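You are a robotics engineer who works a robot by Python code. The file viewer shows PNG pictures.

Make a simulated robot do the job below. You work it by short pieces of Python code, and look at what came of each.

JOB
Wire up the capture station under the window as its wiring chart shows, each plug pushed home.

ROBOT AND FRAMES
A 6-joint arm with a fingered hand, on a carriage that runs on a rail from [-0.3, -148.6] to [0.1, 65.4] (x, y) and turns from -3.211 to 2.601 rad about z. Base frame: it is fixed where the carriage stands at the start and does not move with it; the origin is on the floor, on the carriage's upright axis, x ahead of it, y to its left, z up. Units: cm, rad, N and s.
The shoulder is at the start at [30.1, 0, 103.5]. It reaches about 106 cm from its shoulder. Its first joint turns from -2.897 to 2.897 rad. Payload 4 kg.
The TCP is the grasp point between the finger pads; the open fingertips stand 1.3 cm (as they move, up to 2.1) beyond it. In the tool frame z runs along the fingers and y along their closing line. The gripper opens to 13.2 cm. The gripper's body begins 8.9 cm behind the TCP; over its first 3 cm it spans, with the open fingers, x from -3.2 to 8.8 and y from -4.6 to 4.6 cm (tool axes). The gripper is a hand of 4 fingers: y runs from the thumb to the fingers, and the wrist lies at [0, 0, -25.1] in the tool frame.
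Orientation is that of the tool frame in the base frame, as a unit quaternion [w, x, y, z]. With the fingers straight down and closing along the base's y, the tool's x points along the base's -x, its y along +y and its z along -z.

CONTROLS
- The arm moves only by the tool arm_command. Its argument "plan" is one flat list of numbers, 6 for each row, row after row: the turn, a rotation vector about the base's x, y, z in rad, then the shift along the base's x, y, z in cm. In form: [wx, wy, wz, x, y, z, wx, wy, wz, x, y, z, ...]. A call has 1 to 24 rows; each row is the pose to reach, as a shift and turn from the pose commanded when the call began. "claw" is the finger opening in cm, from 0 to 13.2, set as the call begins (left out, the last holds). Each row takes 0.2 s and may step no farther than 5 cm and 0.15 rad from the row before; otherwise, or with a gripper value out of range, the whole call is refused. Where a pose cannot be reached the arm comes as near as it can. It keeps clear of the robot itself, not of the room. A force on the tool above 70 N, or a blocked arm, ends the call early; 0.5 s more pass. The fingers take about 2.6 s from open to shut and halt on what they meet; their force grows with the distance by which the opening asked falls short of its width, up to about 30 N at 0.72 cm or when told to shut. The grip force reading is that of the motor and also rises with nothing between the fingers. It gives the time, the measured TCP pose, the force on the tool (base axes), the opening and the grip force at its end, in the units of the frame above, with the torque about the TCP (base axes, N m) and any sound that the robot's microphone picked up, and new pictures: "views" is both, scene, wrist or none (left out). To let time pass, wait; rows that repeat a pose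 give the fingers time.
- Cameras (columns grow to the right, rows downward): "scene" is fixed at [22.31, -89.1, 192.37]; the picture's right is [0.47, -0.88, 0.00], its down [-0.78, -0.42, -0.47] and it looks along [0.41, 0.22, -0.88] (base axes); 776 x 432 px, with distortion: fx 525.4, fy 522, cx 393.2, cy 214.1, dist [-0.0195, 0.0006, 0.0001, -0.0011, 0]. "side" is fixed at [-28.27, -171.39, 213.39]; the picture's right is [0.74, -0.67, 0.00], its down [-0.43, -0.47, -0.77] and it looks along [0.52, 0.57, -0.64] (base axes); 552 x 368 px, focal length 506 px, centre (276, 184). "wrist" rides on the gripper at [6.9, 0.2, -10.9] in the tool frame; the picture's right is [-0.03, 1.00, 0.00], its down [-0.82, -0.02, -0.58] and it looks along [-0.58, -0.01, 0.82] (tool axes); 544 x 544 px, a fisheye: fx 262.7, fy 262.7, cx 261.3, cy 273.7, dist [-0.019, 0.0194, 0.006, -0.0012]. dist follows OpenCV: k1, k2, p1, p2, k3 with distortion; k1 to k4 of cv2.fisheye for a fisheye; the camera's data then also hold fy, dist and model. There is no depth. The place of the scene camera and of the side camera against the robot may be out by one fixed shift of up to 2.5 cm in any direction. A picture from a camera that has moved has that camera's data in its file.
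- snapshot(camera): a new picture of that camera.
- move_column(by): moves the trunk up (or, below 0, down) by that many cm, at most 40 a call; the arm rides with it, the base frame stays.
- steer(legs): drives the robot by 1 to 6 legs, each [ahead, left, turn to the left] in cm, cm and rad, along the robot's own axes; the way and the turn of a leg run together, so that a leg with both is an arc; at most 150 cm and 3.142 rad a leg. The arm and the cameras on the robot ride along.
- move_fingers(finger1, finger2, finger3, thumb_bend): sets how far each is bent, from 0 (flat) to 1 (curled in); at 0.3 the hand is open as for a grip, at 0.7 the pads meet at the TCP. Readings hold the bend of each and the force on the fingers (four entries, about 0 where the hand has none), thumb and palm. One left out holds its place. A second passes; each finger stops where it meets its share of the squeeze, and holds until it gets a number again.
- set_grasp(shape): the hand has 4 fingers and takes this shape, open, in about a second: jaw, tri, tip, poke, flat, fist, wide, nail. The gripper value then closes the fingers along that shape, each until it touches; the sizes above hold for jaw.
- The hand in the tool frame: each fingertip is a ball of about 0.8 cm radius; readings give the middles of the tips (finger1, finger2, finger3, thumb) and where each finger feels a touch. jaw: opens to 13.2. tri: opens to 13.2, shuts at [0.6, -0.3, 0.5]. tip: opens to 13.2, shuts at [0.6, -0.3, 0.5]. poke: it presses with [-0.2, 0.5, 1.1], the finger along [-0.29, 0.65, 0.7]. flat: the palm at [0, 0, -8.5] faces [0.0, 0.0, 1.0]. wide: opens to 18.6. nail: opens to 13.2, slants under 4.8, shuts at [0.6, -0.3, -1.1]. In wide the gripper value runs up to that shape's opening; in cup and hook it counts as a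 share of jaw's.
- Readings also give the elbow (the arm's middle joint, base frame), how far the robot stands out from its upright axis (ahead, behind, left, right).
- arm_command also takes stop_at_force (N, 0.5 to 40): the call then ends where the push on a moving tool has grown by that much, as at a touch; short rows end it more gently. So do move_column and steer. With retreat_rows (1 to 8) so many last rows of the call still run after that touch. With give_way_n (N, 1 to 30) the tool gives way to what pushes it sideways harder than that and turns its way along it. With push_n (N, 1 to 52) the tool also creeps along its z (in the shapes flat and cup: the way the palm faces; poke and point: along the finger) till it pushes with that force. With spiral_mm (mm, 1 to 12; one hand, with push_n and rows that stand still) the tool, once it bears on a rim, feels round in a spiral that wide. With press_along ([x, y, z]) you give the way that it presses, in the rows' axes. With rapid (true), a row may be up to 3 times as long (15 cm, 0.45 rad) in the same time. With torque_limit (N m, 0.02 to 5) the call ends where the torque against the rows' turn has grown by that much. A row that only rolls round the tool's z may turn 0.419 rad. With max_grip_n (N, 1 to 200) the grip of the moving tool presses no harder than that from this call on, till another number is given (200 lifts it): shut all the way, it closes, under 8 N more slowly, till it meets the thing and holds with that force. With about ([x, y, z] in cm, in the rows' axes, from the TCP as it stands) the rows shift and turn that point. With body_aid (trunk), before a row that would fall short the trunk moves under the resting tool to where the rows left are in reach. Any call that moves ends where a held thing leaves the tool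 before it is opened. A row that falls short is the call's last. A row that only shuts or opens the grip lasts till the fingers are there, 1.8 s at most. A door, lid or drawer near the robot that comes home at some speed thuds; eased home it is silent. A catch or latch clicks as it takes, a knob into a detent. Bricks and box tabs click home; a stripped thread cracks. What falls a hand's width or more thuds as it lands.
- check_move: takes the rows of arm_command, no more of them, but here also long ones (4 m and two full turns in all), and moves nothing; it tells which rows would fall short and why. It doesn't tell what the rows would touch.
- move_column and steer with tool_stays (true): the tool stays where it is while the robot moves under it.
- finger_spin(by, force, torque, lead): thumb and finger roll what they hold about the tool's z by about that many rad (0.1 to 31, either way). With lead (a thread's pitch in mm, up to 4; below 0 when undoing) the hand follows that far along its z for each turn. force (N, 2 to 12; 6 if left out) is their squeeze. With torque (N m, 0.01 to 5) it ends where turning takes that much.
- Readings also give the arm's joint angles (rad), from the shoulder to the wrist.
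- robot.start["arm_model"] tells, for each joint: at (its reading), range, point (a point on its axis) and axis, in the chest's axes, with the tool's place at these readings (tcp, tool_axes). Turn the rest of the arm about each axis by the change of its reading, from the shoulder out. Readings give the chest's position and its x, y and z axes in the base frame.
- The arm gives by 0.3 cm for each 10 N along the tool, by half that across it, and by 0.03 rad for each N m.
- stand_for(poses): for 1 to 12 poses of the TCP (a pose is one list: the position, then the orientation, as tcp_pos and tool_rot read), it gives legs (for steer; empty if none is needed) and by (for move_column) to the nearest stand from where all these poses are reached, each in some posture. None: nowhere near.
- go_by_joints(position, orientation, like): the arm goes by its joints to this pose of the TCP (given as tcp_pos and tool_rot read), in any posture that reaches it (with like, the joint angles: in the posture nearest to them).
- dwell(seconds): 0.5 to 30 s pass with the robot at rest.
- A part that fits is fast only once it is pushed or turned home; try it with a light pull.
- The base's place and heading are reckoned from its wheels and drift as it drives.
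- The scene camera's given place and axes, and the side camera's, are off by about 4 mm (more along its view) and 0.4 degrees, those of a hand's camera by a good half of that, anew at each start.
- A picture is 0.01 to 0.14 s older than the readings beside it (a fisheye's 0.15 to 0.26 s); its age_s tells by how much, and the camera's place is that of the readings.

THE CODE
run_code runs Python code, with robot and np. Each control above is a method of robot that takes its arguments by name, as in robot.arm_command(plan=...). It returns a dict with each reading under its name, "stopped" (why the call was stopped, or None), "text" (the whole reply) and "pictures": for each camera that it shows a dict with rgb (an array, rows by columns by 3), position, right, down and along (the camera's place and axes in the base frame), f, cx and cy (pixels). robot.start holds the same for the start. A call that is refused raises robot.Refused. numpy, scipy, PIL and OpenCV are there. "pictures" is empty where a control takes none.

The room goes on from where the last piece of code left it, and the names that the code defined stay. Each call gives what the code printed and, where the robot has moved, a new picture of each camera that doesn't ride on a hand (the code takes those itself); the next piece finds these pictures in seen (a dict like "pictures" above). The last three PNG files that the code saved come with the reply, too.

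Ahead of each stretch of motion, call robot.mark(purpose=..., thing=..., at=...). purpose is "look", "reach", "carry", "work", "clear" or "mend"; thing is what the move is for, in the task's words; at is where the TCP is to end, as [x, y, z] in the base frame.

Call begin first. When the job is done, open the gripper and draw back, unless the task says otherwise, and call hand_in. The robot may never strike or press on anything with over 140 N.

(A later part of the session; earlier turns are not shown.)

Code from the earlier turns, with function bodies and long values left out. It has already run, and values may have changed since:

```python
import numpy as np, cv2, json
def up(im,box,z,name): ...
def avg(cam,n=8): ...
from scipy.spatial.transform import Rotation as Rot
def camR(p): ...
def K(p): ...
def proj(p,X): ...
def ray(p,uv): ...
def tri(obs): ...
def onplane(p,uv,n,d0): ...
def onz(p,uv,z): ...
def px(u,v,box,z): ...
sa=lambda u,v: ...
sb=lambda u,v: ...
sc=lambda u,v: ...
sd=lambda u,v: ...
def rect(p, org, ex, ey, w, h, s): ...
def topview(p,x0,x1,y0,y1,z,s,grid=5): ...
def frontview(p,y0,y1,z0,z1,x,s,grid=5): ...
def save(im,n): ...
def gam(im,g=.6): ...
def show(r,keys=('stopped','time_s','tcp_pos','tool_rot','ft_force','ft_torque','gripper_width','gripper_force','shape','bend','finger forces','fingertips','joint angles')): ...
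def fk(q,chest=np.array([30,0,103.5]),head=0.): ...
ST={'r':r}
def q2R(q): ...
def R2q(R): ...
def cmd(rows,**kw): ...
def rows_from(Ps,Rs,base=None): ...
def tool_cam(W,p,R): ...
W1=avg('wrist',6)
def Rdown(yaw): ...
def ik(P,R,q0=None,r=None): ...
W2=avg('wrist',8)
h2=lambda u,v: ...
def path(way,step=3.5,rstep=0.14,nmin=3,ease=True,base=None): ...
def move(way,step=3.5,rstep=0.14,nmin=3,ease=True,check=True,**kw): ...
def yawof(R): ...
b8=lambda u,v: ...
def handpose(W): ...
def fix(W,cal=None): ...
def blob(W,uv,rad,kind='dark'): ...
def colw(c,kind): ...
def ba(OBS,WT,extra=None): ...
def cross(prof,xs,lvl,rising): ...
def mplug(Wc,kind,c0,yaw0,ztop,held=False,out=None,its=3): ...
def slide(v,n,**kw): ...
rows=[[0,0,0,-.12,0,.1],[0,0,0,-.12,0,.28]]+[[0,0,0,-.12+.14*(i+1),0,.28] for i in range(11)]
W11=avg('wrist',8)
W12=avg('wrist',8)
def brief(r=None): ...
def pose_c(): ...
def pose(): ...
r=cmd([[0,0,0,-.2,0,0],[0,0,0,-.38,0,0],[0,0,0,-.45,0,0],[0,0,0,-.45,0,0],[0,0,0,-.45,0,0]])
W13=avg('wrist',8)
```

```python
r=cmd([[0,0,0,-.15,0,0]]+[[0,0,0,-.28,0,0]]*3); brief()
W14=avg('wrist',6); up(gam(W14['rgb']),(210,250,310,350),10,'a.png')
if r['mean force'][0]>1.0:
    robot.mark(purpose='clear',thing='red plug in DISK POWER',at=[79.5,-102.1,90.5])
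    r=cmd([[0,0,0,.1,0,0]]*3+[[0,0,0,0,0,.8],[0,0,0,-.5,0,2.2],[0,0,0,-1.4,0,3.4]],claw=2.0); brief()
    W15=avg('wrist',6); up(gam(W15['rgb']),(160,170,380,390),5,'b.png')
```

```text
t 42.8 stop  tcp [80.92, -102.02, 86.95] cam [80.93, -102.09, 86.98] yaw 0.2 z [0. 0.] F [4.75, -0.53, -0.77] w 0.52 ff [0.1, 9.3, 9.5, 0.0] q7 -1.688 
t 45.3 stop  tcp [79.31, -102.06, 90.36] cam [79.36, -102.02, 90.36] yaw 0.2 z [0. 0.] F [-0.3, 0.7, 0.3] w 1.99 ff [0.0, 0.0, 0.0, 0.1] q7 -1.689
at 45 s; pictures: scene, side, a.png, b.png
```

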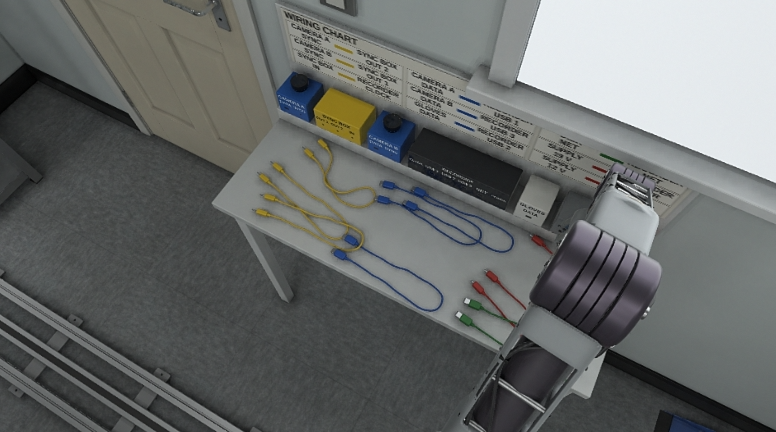

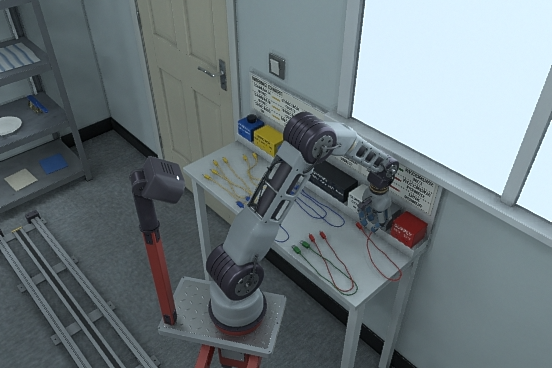

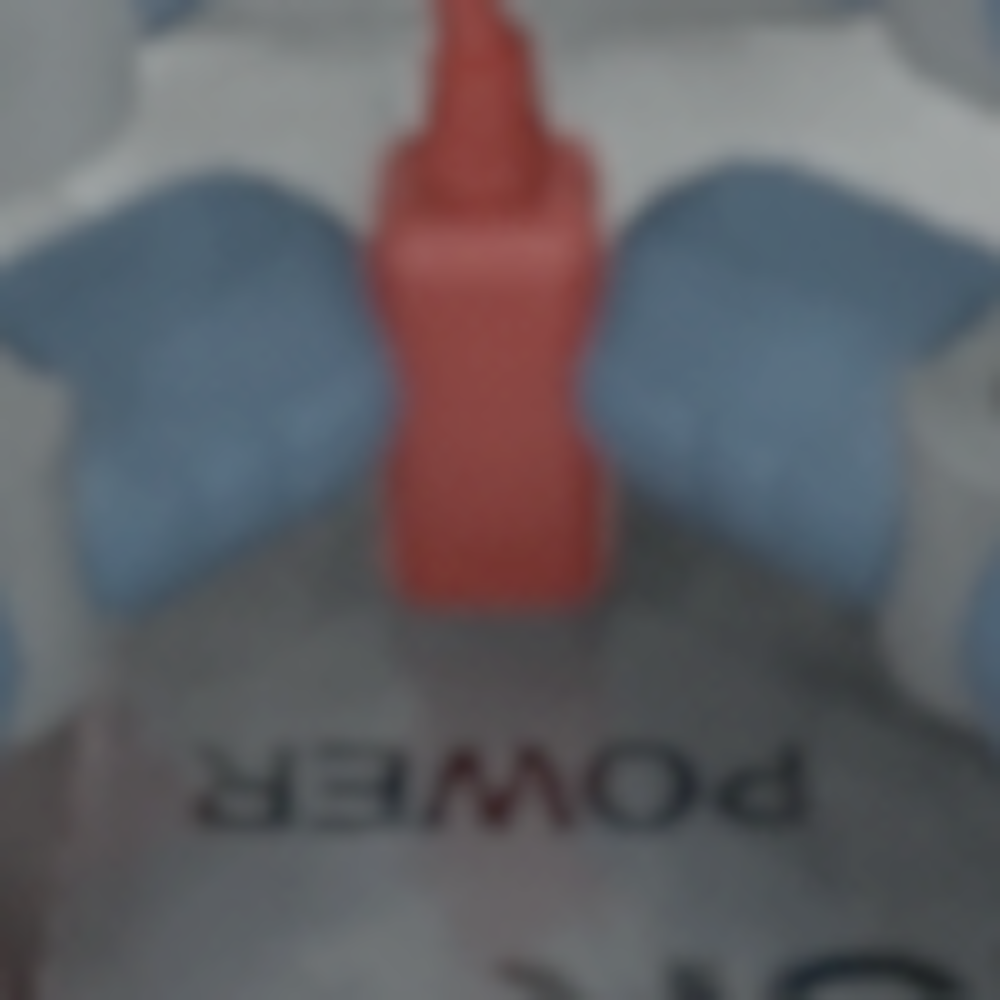

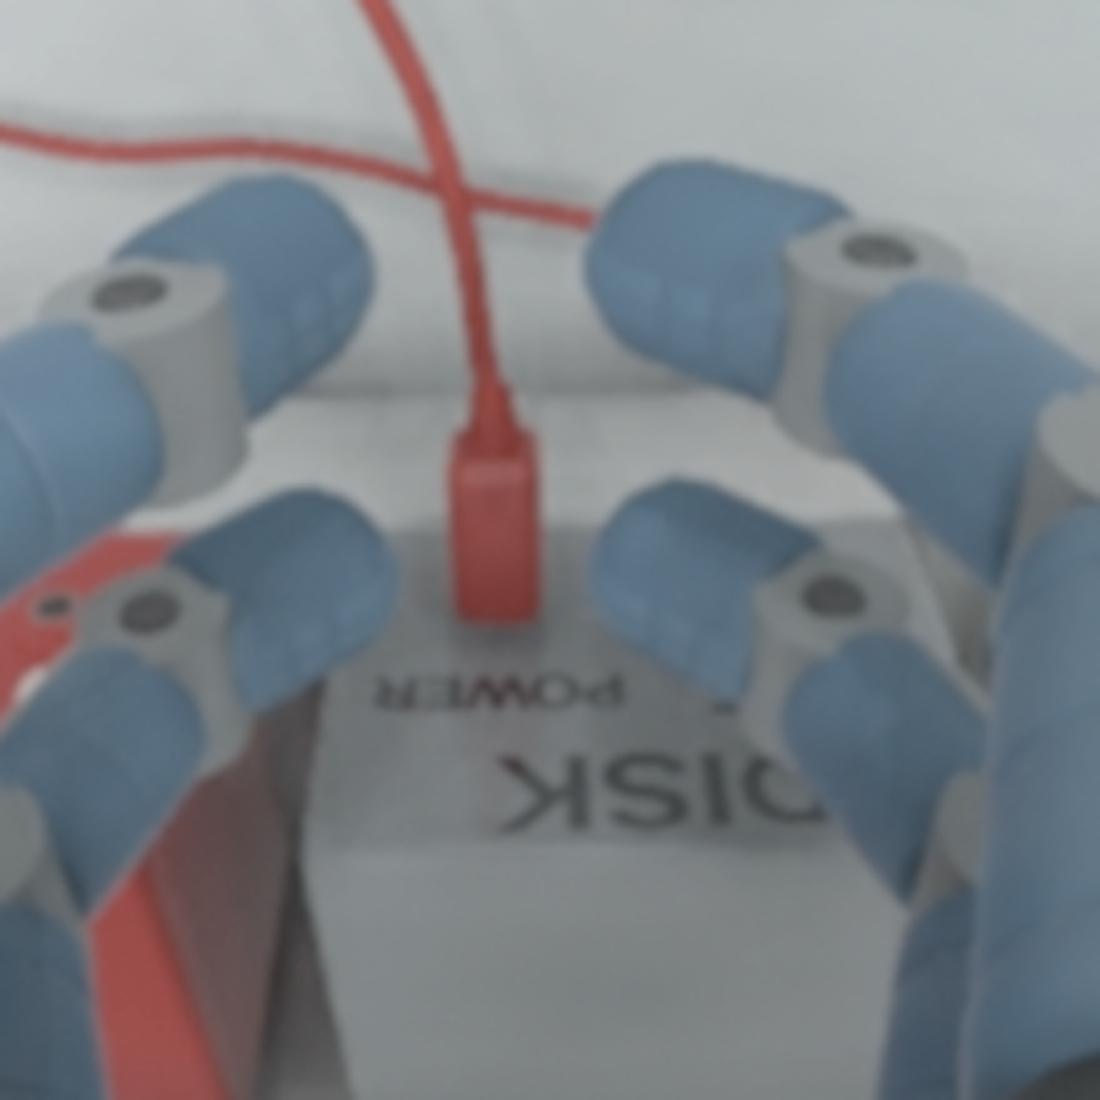

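```python
for W,uv,rad in[(W1,h2(309,419),8),(W2,h2(597,551),12)]:
    print(onz(fix(W),blob(W,uv,rad,'red'),80.75).round(2))
def Rlean(yaw,lean):
    # lean>0: fingers point forward (hand leans back from the plug direction)
    return Rot.from_rotvec([0,0,yaw])*Rot.from_rotvec([0,-lean,0])*Rdown(0)
Rl=Rlean(0,np.radians(5)); print(Rl.apply([0,0,1]))
tipc=np.array([83.15,-94.15,84.5]); P=tipc-Rl.apply([-1.8,0,.5])
robot.mark(purpose='reach',thing='red plug lying against the shelf',at=[P[0],P[1],82.6])
r=move([([79.6,-97,90.0],Rlean(0,.05)),([80.6,-94.4,87.5],Rl),(P,Rl)],step=2.5,claw=0.6); brief()
W16=avg('wrist',6); up(gam(W16['rgb']),(160,170,380,390),5,'a.png')
save(topview(fix(W16),76,87,-100,-88,81.3,80,1),'b.png')
```

```text
[[ 82.99 -94.31  80.75]]
[[ 82.97 -94.34  80.75]]
[ 0.08715574  0.         -0.9961947 ]
t 46.8 stop  tcp [81.33, -94.22, 84.74] cam [81.19, -94.1, 84.65] yaw -0.2 z [0.088 0.002] F [0.5, 0.9, -0.4] w 0.64 ff [0.0, 0.0, 0.1, 0.1] q7 -1.539
at 47 s; pictures: scene, side, a.png, b.png
```

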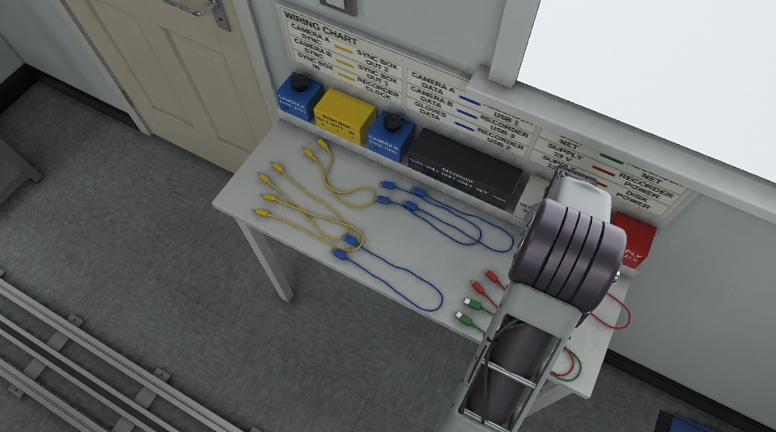

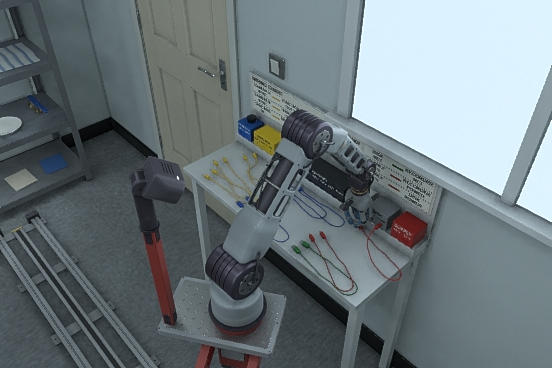

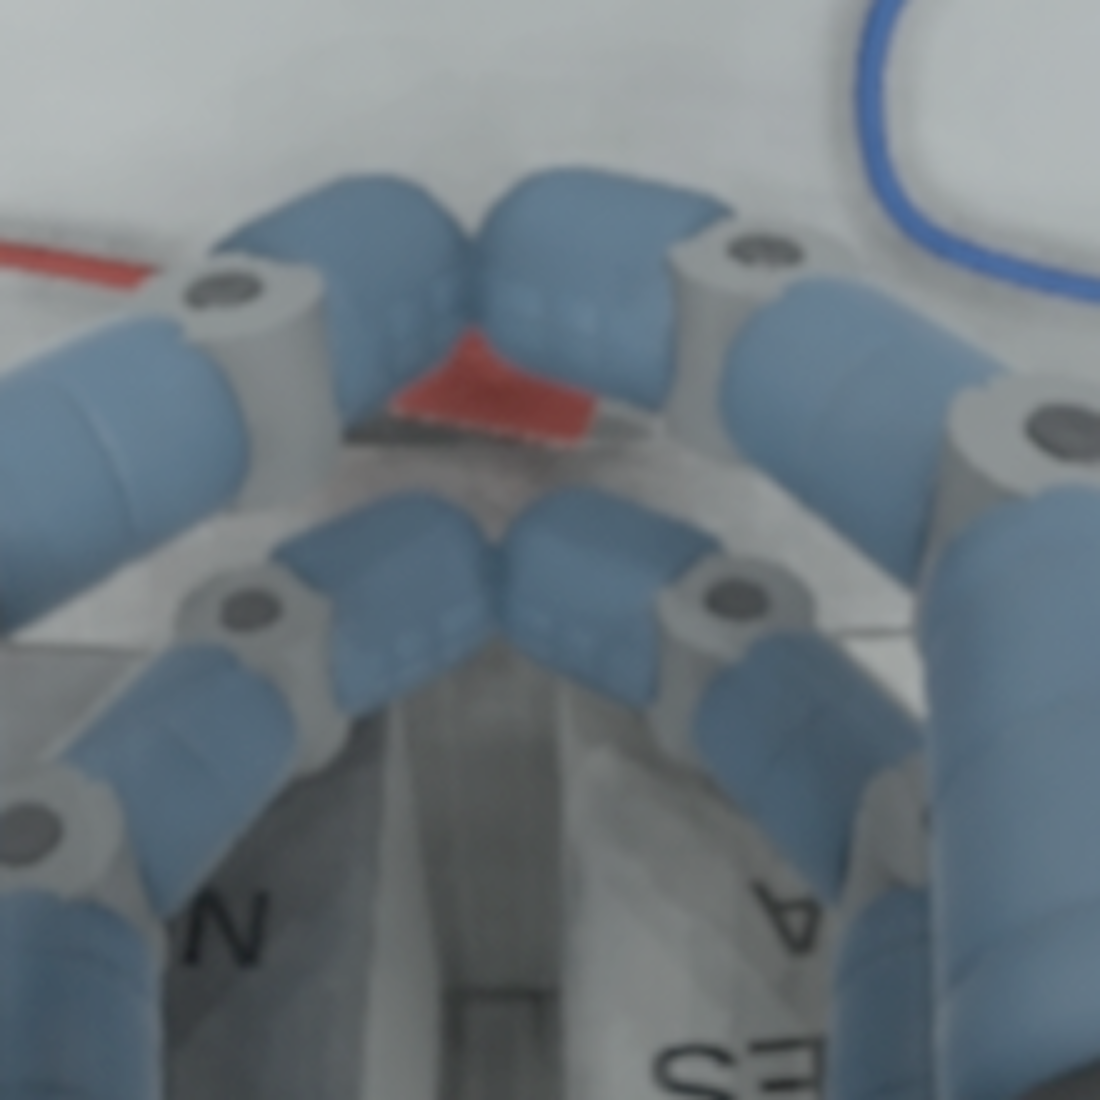

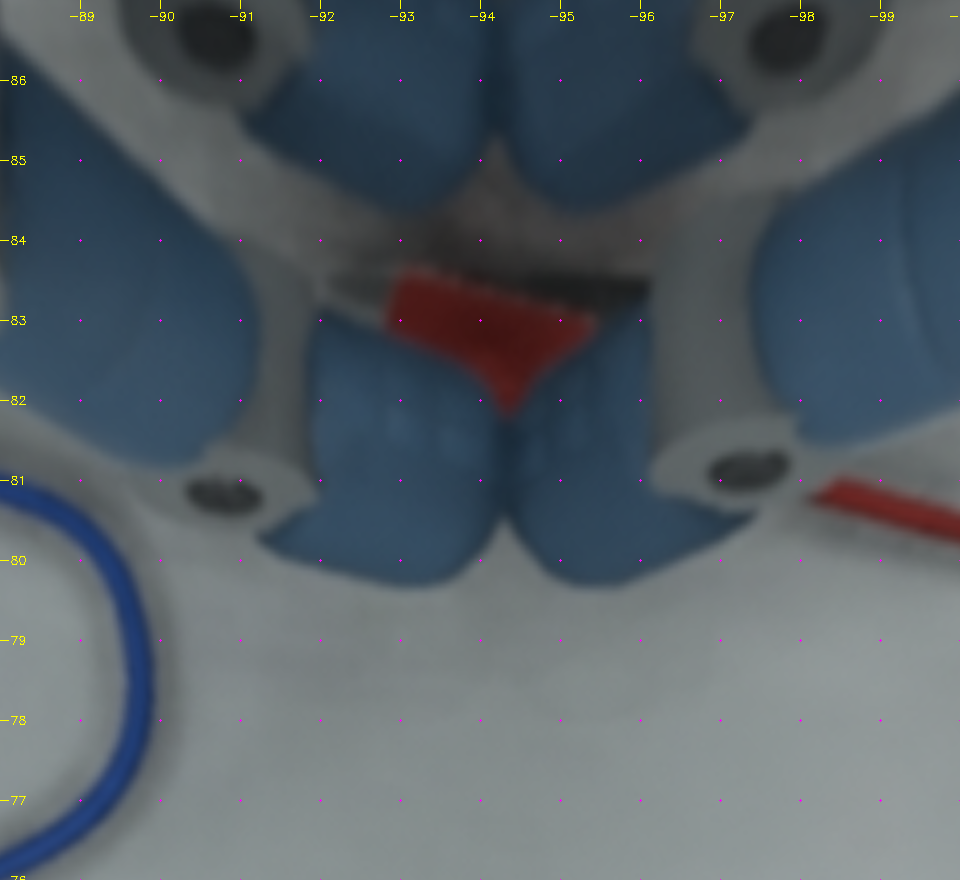

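```python
robot.mark(purpose='work',thing='slide red plug off the shelf',at=[76.2,-94,82.5])
rows=[[0,0,0,0,0,-.7],[0,0,0,0,0,-1.3],[0,0,0,0,0,-1.6]]+[[0,0,0,0,-.03,-1.6-.12*(i+1)] for i in range(9)]
r=cmd(rows,stop_at_force=2.0); brief(); print(r.get('touch'),r['fingertips'])
W17=avg('wrist',4); up(gam(W17['rgb']),(160,170,380,390),5,'a.png')
```

```text
t 49.5 stop stopped in row 11: the force on the tool changed by as much  tcp [81.28, -94.17, 82.56] cam [81.39, -94.29, 82.61] yaw -0.1 z [0.088 0.002] F [0.9, 0.2, 0.5] w 0.67 ff [0.1, 0.2, 0.3, 0.0] q7 -1.541 
None [[1.8, 0.97, 0.49], [-1.79, 1.09, 0.51], [-1.78, -1.06, 0.56], [1.8, -1.09, 0.51]]
at 50 s; pictures: scene, side, a.png
```

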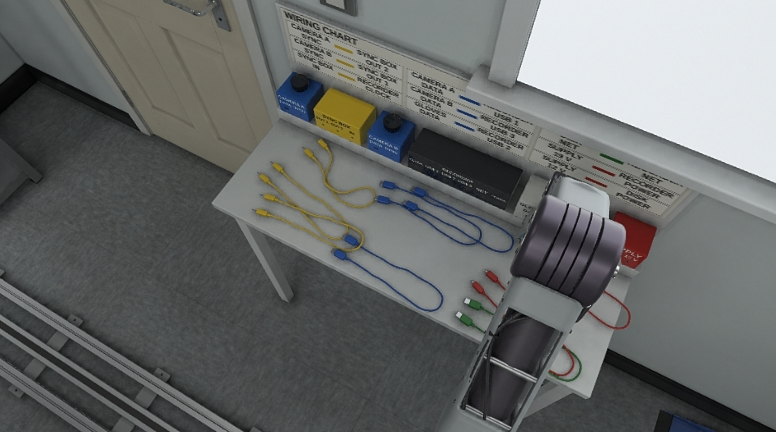

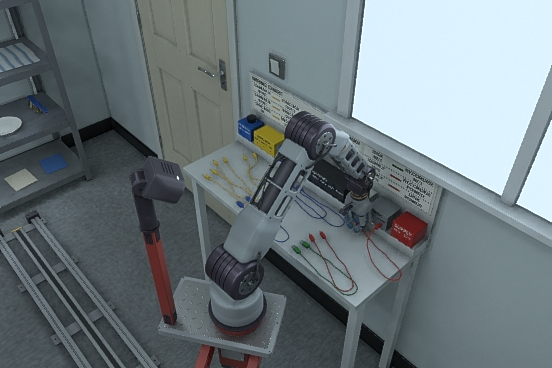

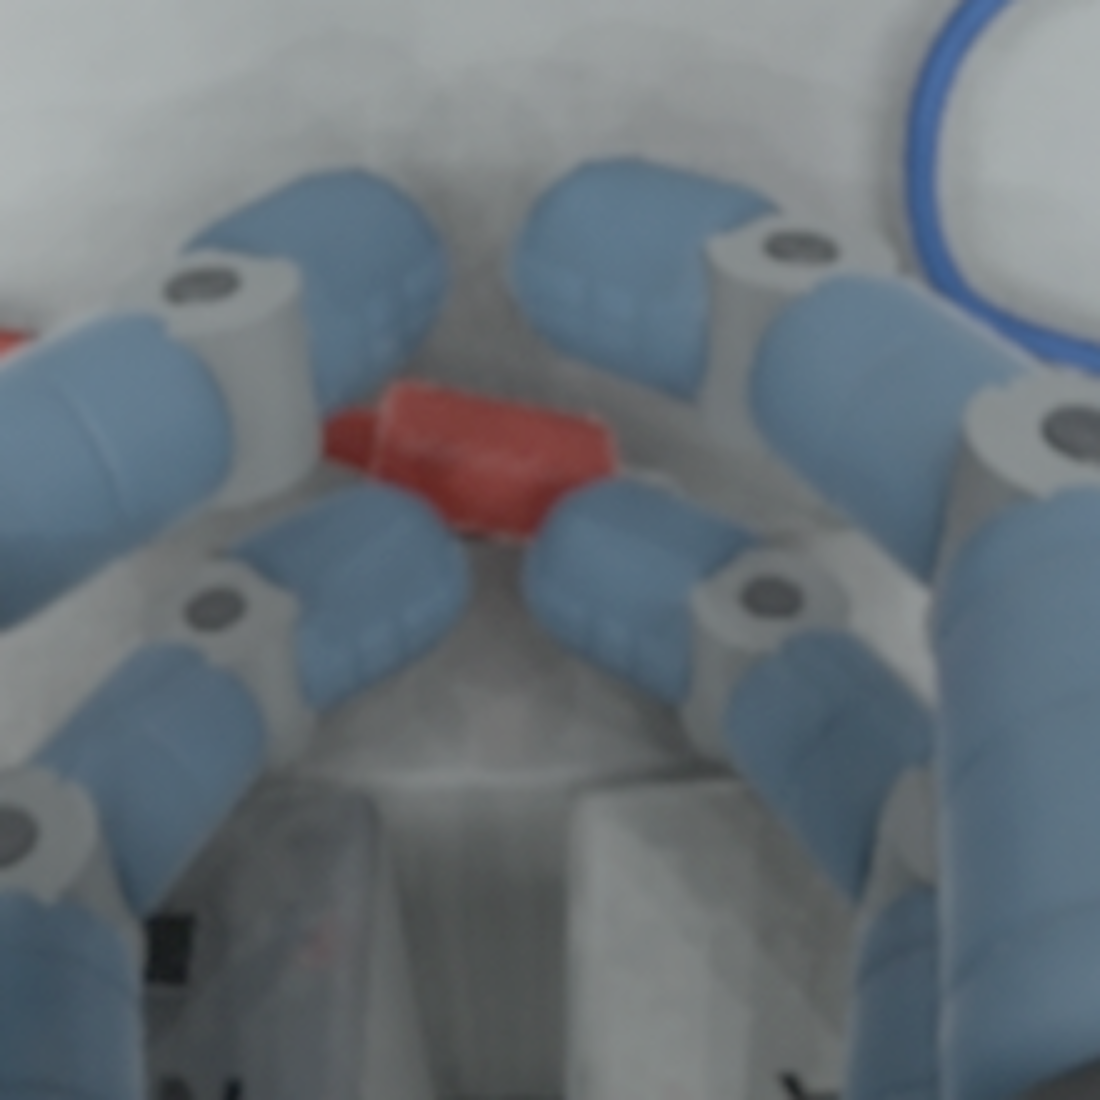

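```python
def dragrows(dxy,dyaw,n=10,t0=.45):
    p0,R0=pose(); tip=R0.apply([-1.8,0,.5]); rows=[[0]*6]
    for i in range(1,n+1):
        t=i/n; a=dyaw*np.clip((t-t0)/(1-t0),0,1); Q=Rot.from_rotvec([0,0,a])
        rows.append(np.r_[0,0,a,np.r_[np.array(dxy)*t,0]+tip-Q.apply(tip)])
    return rows
r=cmd(dragrows([-5.3,0.3],np.radians(-14)),push_n=2.5,press_along=[0,0,-1]); brief(); print(r.get('touch'))
W18=avg('wrist',4); up(gam(W18['rgb']),(160,170,380,390),5,'a.png')
```

```text
t 52.1 stop  tcp [75.99, -93.56, 81.96] cam [76.27, -93.63, 81.87] yaw -14.3 z [ 0.086 -0.025] F [0.8, 0.1, -0.3] w 0.6 ff [0.0, 0.1, 0.0, 0.0] q7 -1.21 
None
at 52 s; pictures: scene, side, a.png
```

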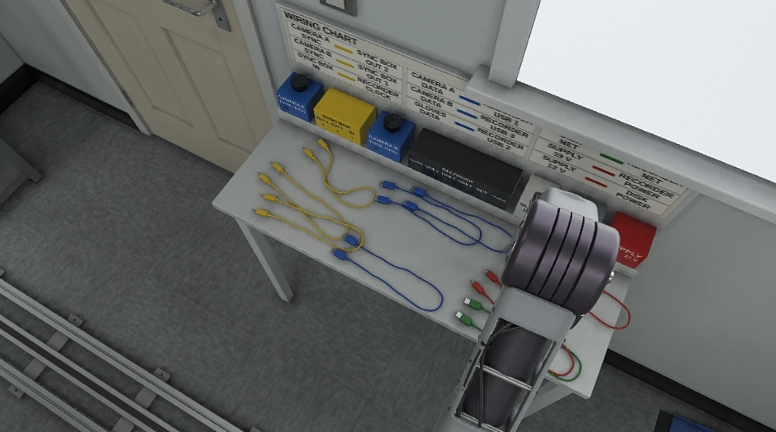

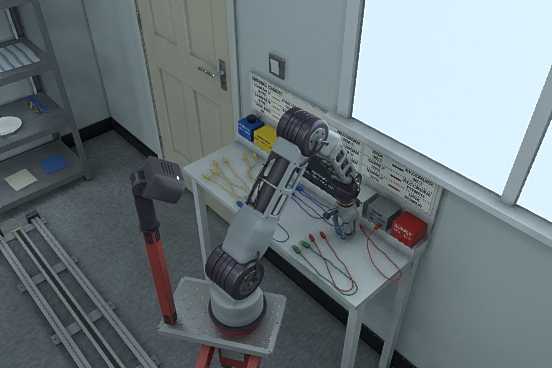

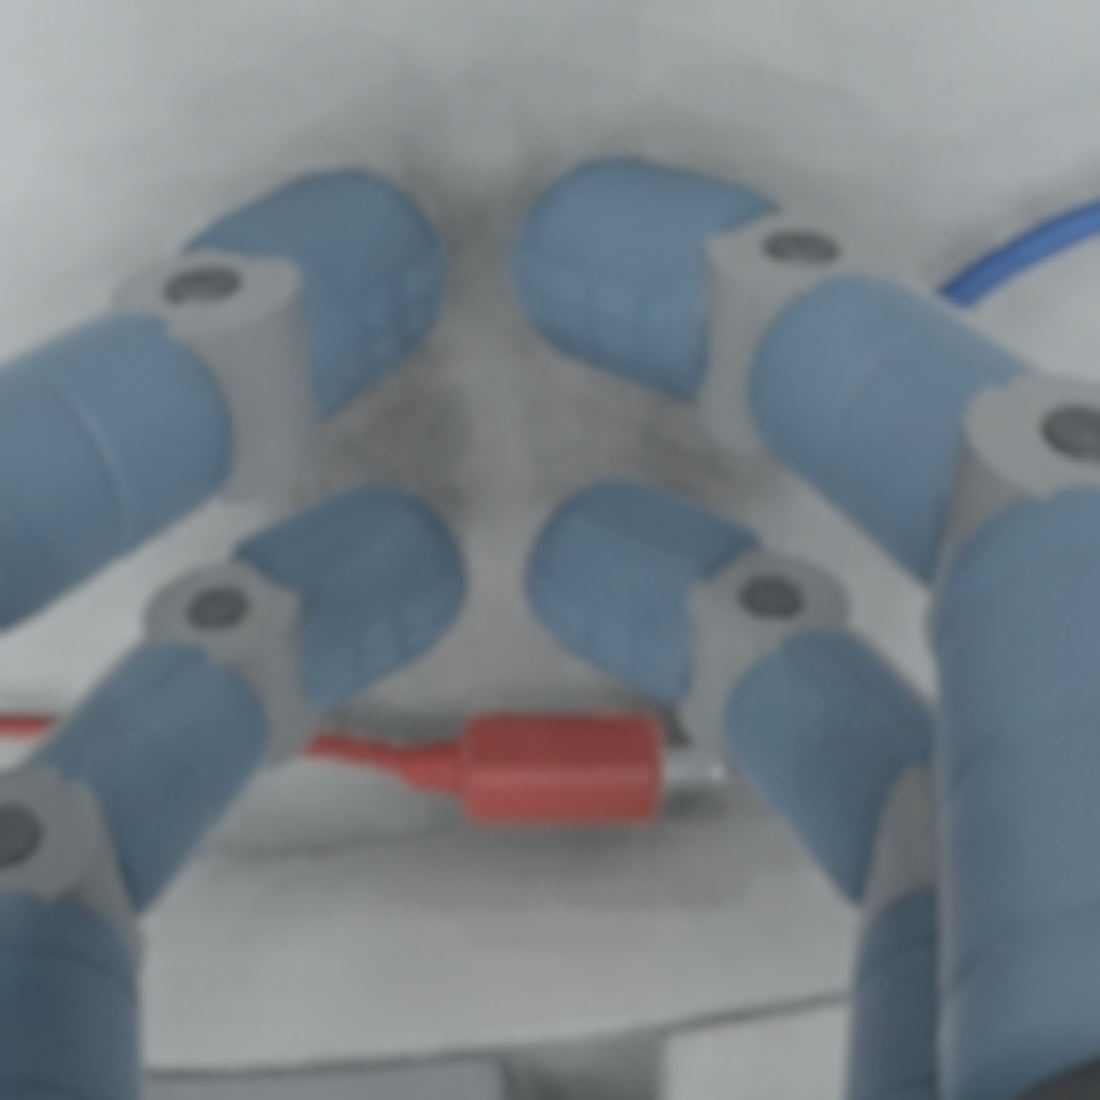

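```python
save(topview(fix(W18),74,87,-104,-86,80.6,70,1),'a.png')
print(onz(fix(W18),px(563,768,(160,170),5),80.6))
up(gam(W18['rgb']),(0,0,544,544),2,'b.png')
```

```text
[[ 82.78180872 -94.48194525  80.6       ]]
at 52 s; pictures: a.png, b.png
```

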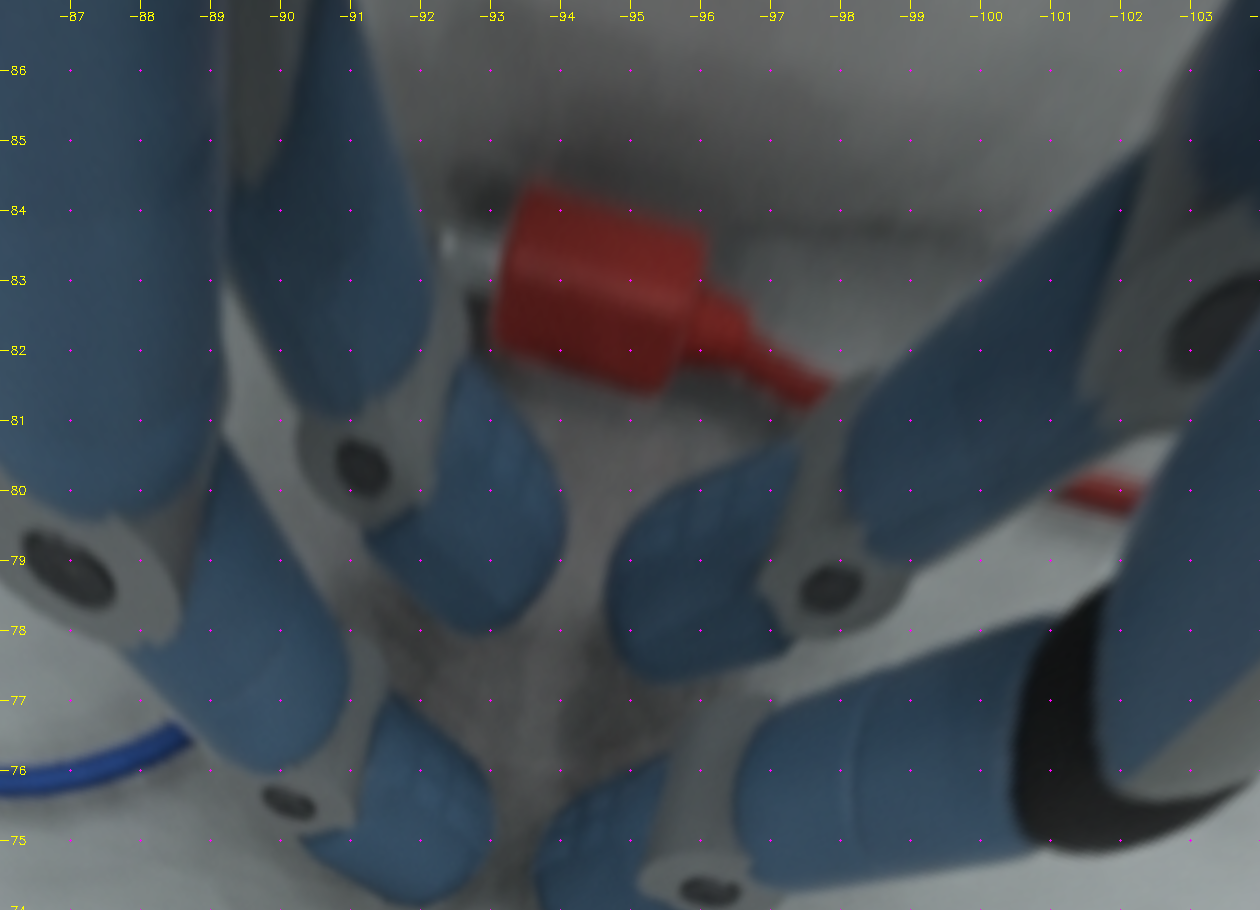

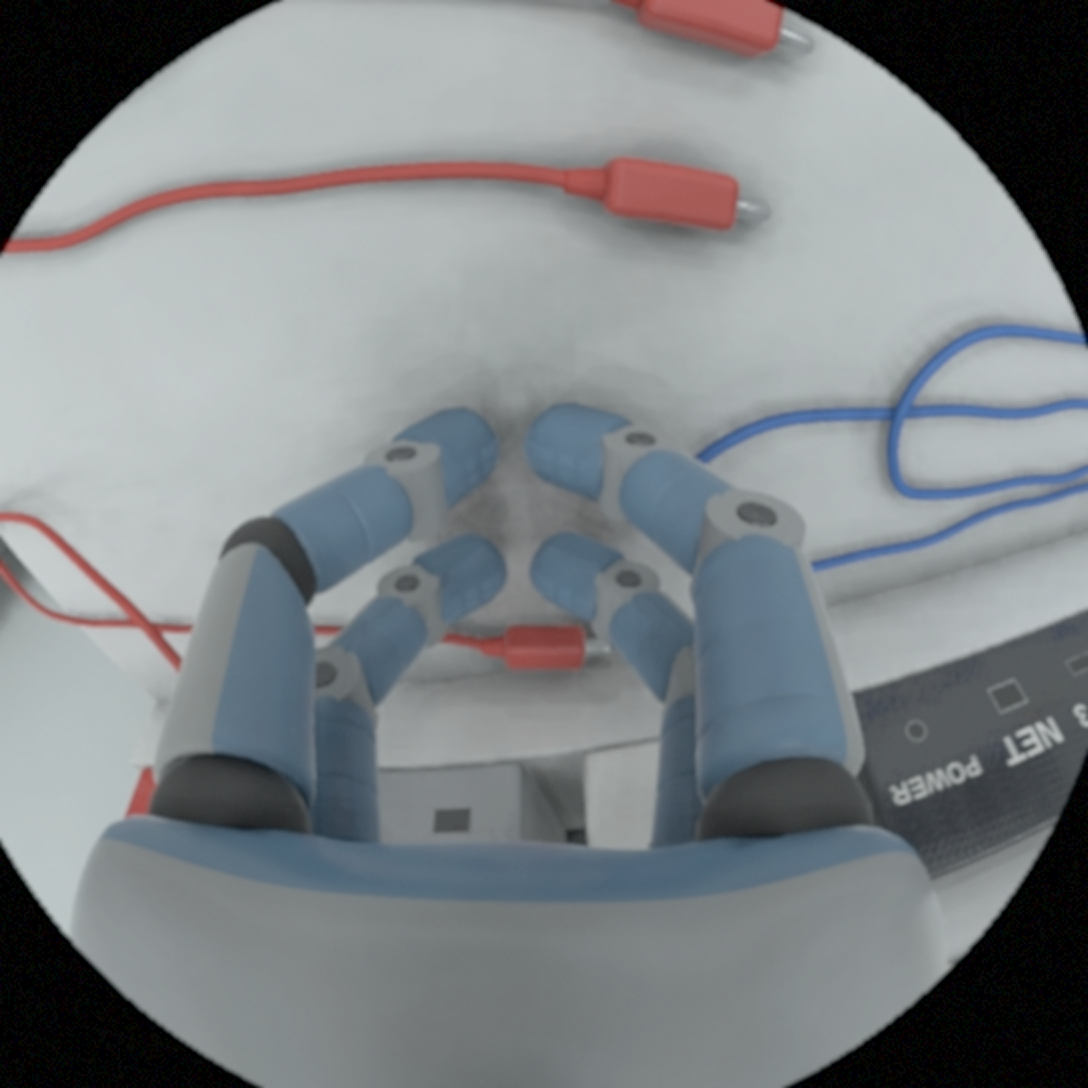

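```python
robot.mark(purpose='mend',thing='slide red plug off the shelf',at=[76.2,-94,82.5])
Rl=Rlean(0,np.radians(5))
tipc=np.array([83.3,-94.55,82.6]); P=tipc-Rl.apply([-1.8,0,.5])
r=move([([77.2,-93.8,83.4],Rlean(-.17,np.radians(5))),([80.2,-94.4,83.6],Rl),(P,Rl)],step=1.5,claw=0.25); brief()
r=cmd([[0]*6]*7,push_n=4,press_along=[0,0,-1]); brief(); print(r.get('touch'),r['fingertips'])
W19=avg('wrist',4); up(gam(W19['rgb']),(160,170,380,390),5,'a.png')
```

```text
t 53.4 stop  tcp [81.28, -94.48, 82.98] cam [81.43, -94.44, 82.89] yaw -0.1 z [ 0.088 -0.   ] F [-0.8, -0.9, 0.3] w 0.0 ff [0.0, 0.1, 0.0, 0.1] q7 -1.546 
t 55.0 stop  tcp [81.41, -94.53, 82.51] cam [81.34, -94.62, 82.4] yaw -0.1 z [ 0.092 -0.   ] F [-0.2, -0.38, 1.99] w 0.0 ff [0.1, 0.1, 0.1, 0.0] q7 -1.543 
None [[1.71, 0.54, 0.51], [-1.8, 0.56, 0.39], [-1.9, -0.42, 0.41], [1.72, -0.4, 0.34]]
at 55 s; pictures: scene, side, a.png
```

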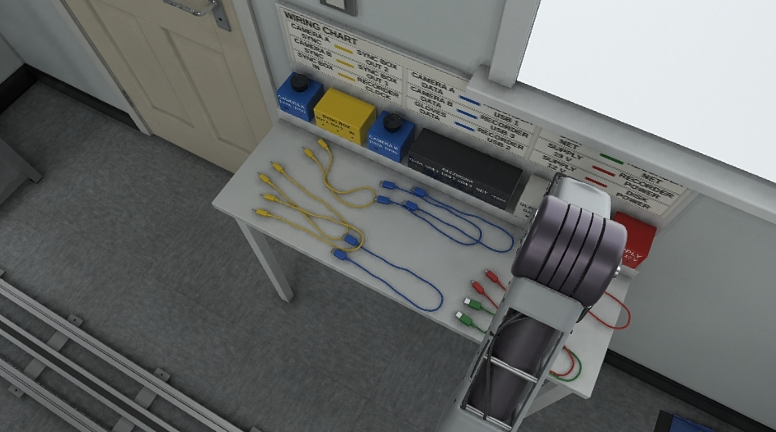

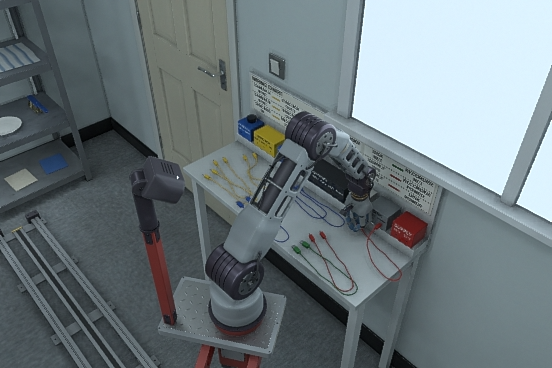

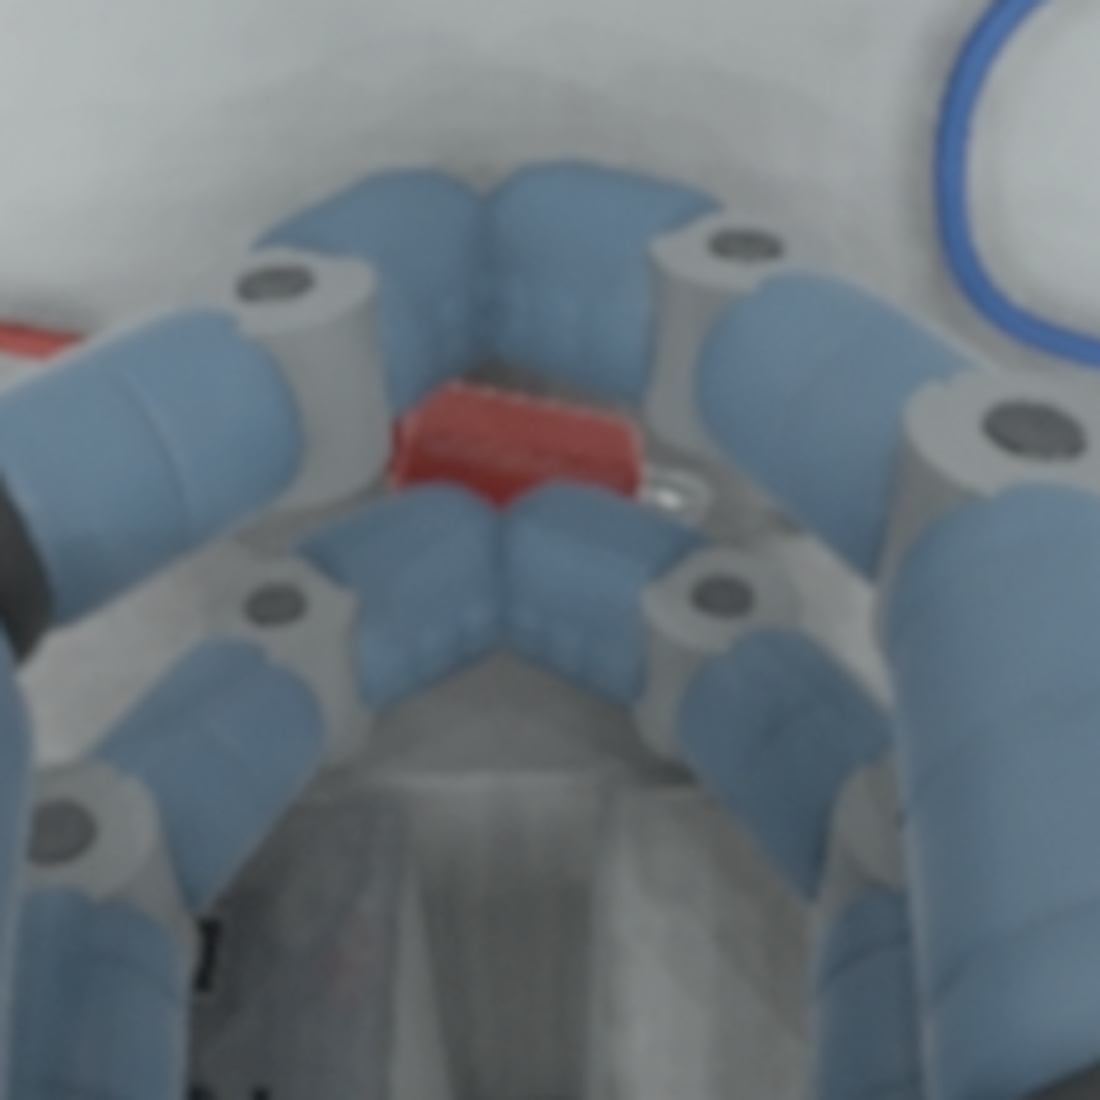

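```python
print(ST['r']['ft_force'],ST['r']['text'][-300:])
rows=[[0,0,0,0,0,-.05]]*4+[[0,0,0,-.15*(i+1),0,-.05] for i in range(10)]
r=cmd(rows,push_n=4,press_along=[0,0,-1]); brief(); print(r['ft_force'],r.get('touch'))
W20=avg('wrist',4); up(gam(W20['rgb']),(160,170,380,390),5,'a.png')
```

```text
[-1.4, -0.4, 4.2] allow a turn about the tool's z of: [4.538, -1.396]
trunk travel left (down, up): [-35.0, 27.8]
robot x, y, heading: [-0.6, -112.55, 0.598]
stands out: [123.8, 44.0, 173.4, 56.3]
chest position: [24.7, -95.46, 103.5]
chest axes: [[0.8279, 0.5609, 0.0001], [-0.5609, 0.8279, 0.0], [-0.0001, 0.0, 1.0]]
t 58.2 stop  tcp [79.86, -94.59, 82.35] cam [79.97, -94.52, 82.36] yaw -0.1 z [ 0.092 -0.   ] F [0.7, 0.1, 3.2] w 0.0 ff [0.0, 0.1, 0.1, 0.0] q7 -1.543 
[0.7, 0.1, 3.2] None
at 58 s; pictures: scene, side, a.png
```

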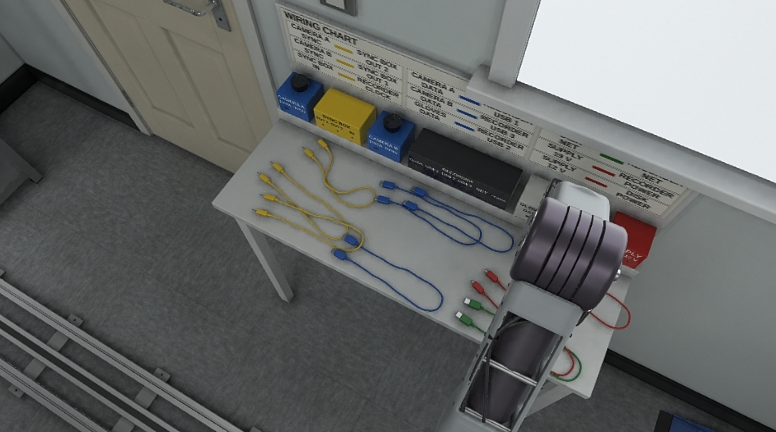

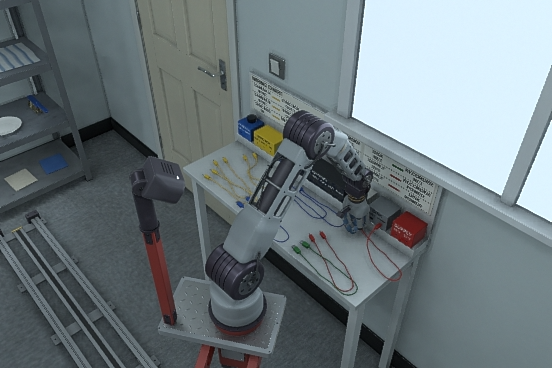

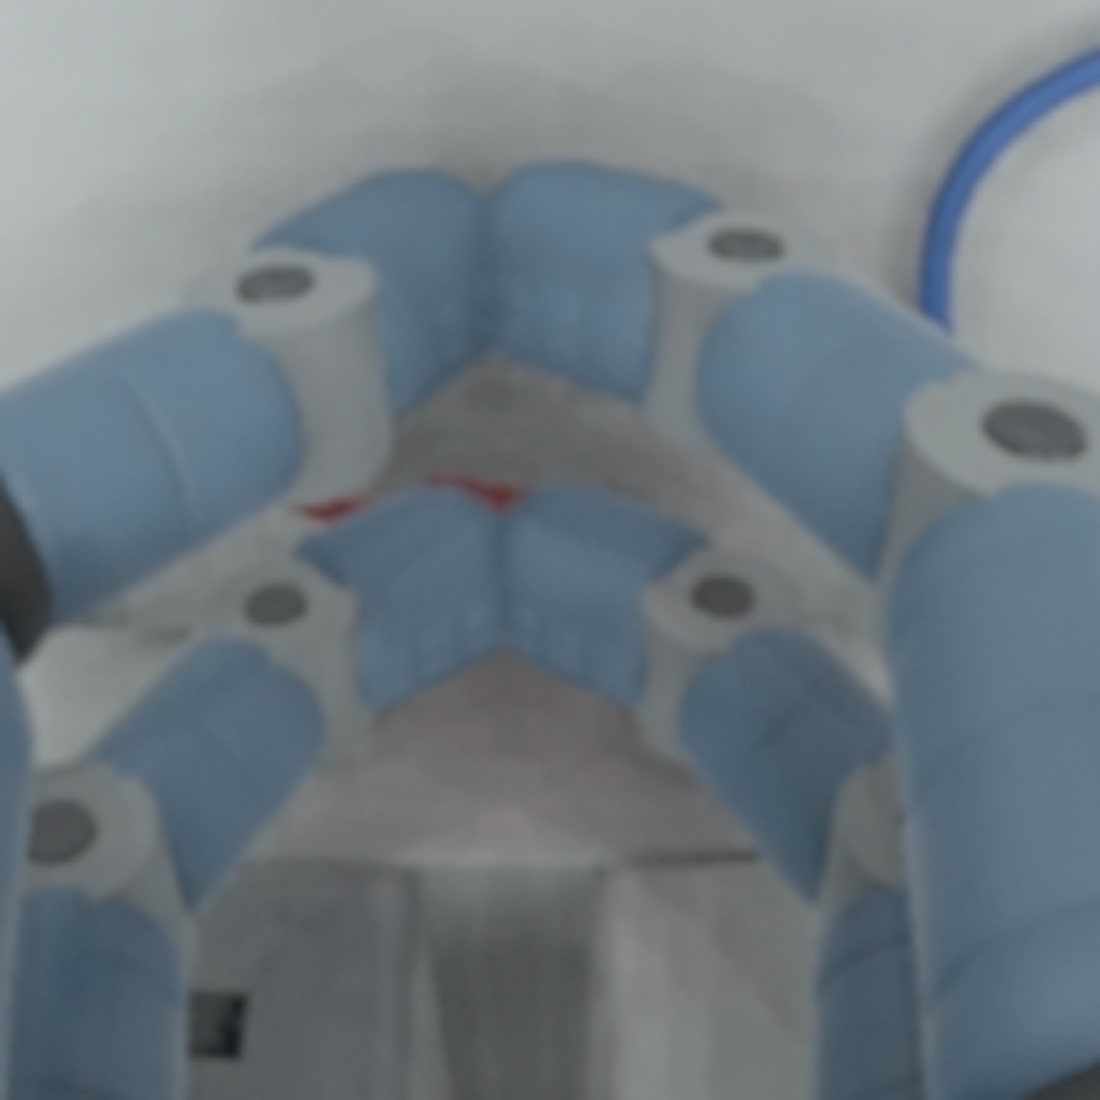

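```python
Rh=Rot.from_rotvec([np.radians(-10),0,0])*Rlean(0,np.radians(5)); print(Rh.apply([0,0,-1]))
off=Rh.apply([-1.8,0,.45])
p0,R0=pose()
P=np.array([83.3,-97.3,82.75])-off
r=move([(p0+[0.2,-.2,0.9],R0),(P,Rh)],step=1.0,rstep=.06); brief()
W21=avg('wrist',4); up(gam(W21['rgb']),(100,170,380,420),4,'a.png')
save(topview(fix(W21),76,87,-104,-90,80.7,70,1),'b.png')
```

```text
[-0.08715574  0.17298739  0.98106026]
t 59.5 stop  tcp [81.42, -97.3, 83.05] cam [81.51, -97.3, 82.92] yaw 0.7 z [ 0.086 -0.173] F [-0.1, 0.5, 0.0] w 0.0 ff [0.0, 0.0, 0.0, 0.0] q7 -1.269
at 59 s; pictures: scene, side, a.png, b.png
```

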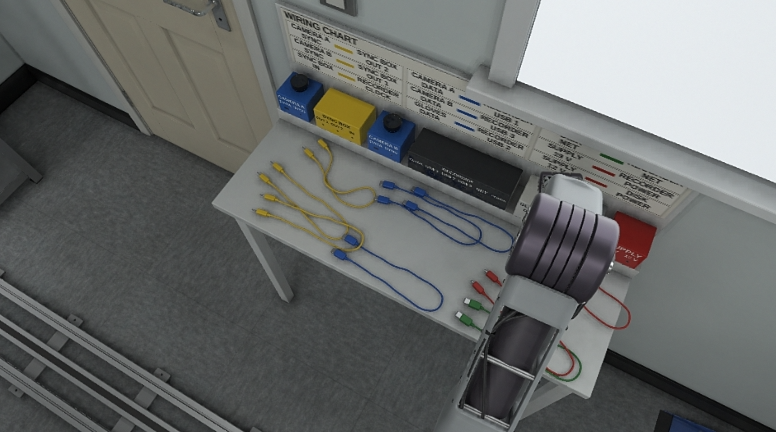

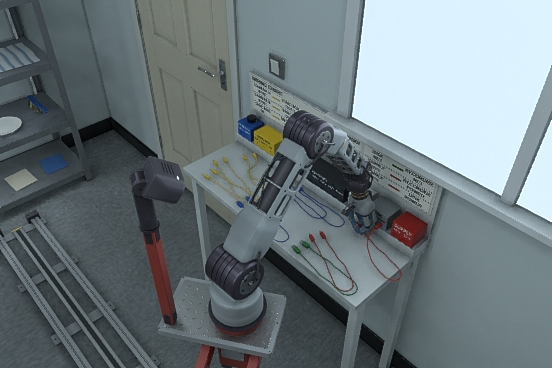

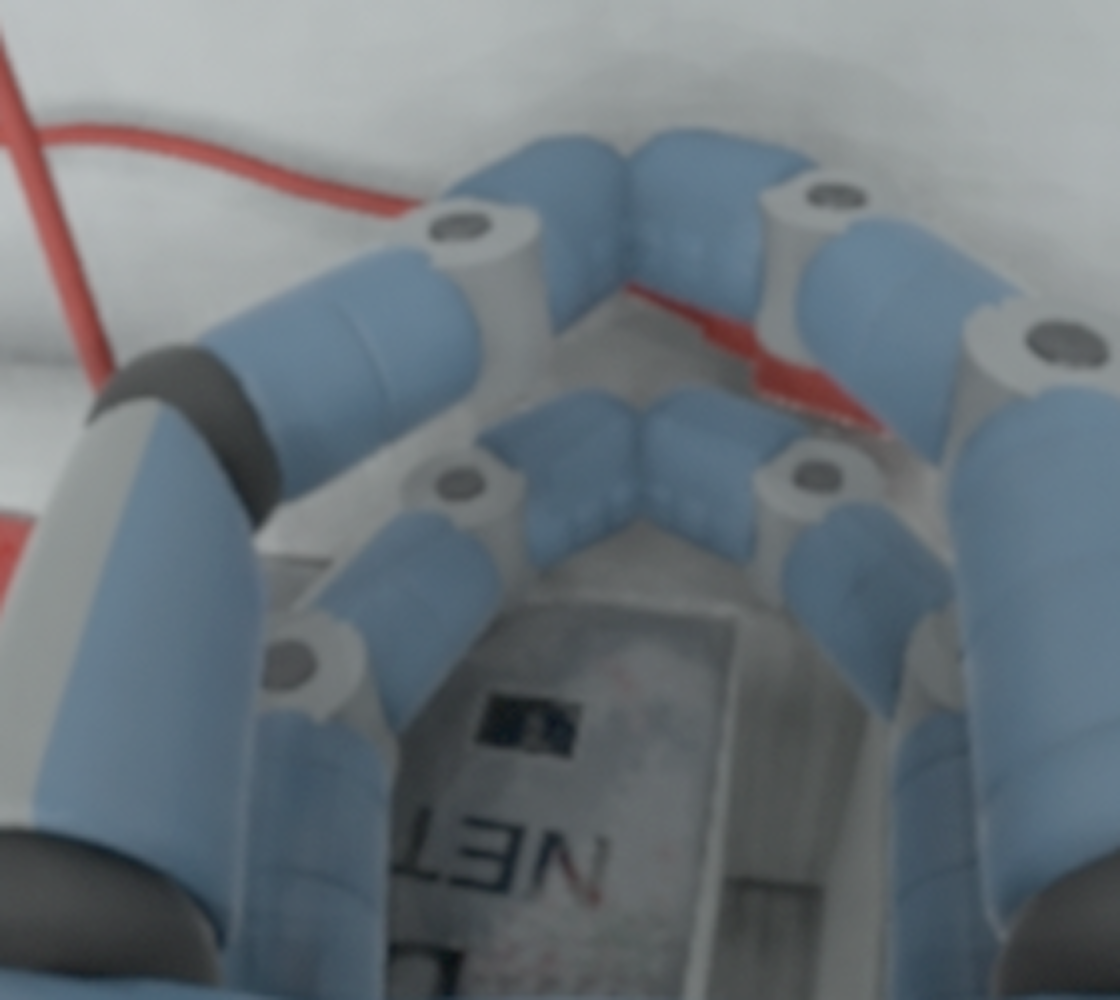

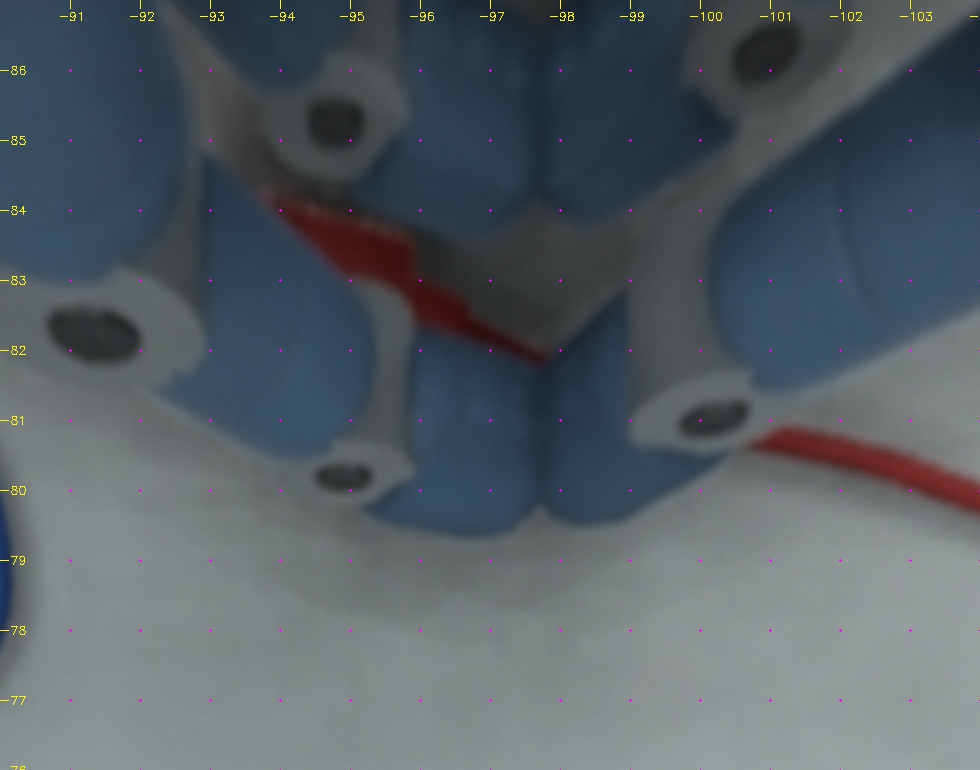

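```python
r=slide([0,0,-1.45],9,stop_at_force=4); brief(); print(r['ft_force'],r.get('touch'))
W22=avg('wrist',4); up(gam(W22['rgb']),(100,170,380,420),4,'a.png')
```

```text
t 61.9 stop stopped in row 9: the force on the tool changed by as much a tcp [81.46, -97.2, 81.9] cam [81.49, -97.22, 81.8] yaw 0.7 z [ 0.086 -0.173] F [0.2, -0.3, 0.4] w 0.0 ff [0.1, 0.1, 0.1, 0.0] q7 -1.253 
[0.2, -0.3, 0.4] None
at 62 s; pictures: scene, side, a.png
```

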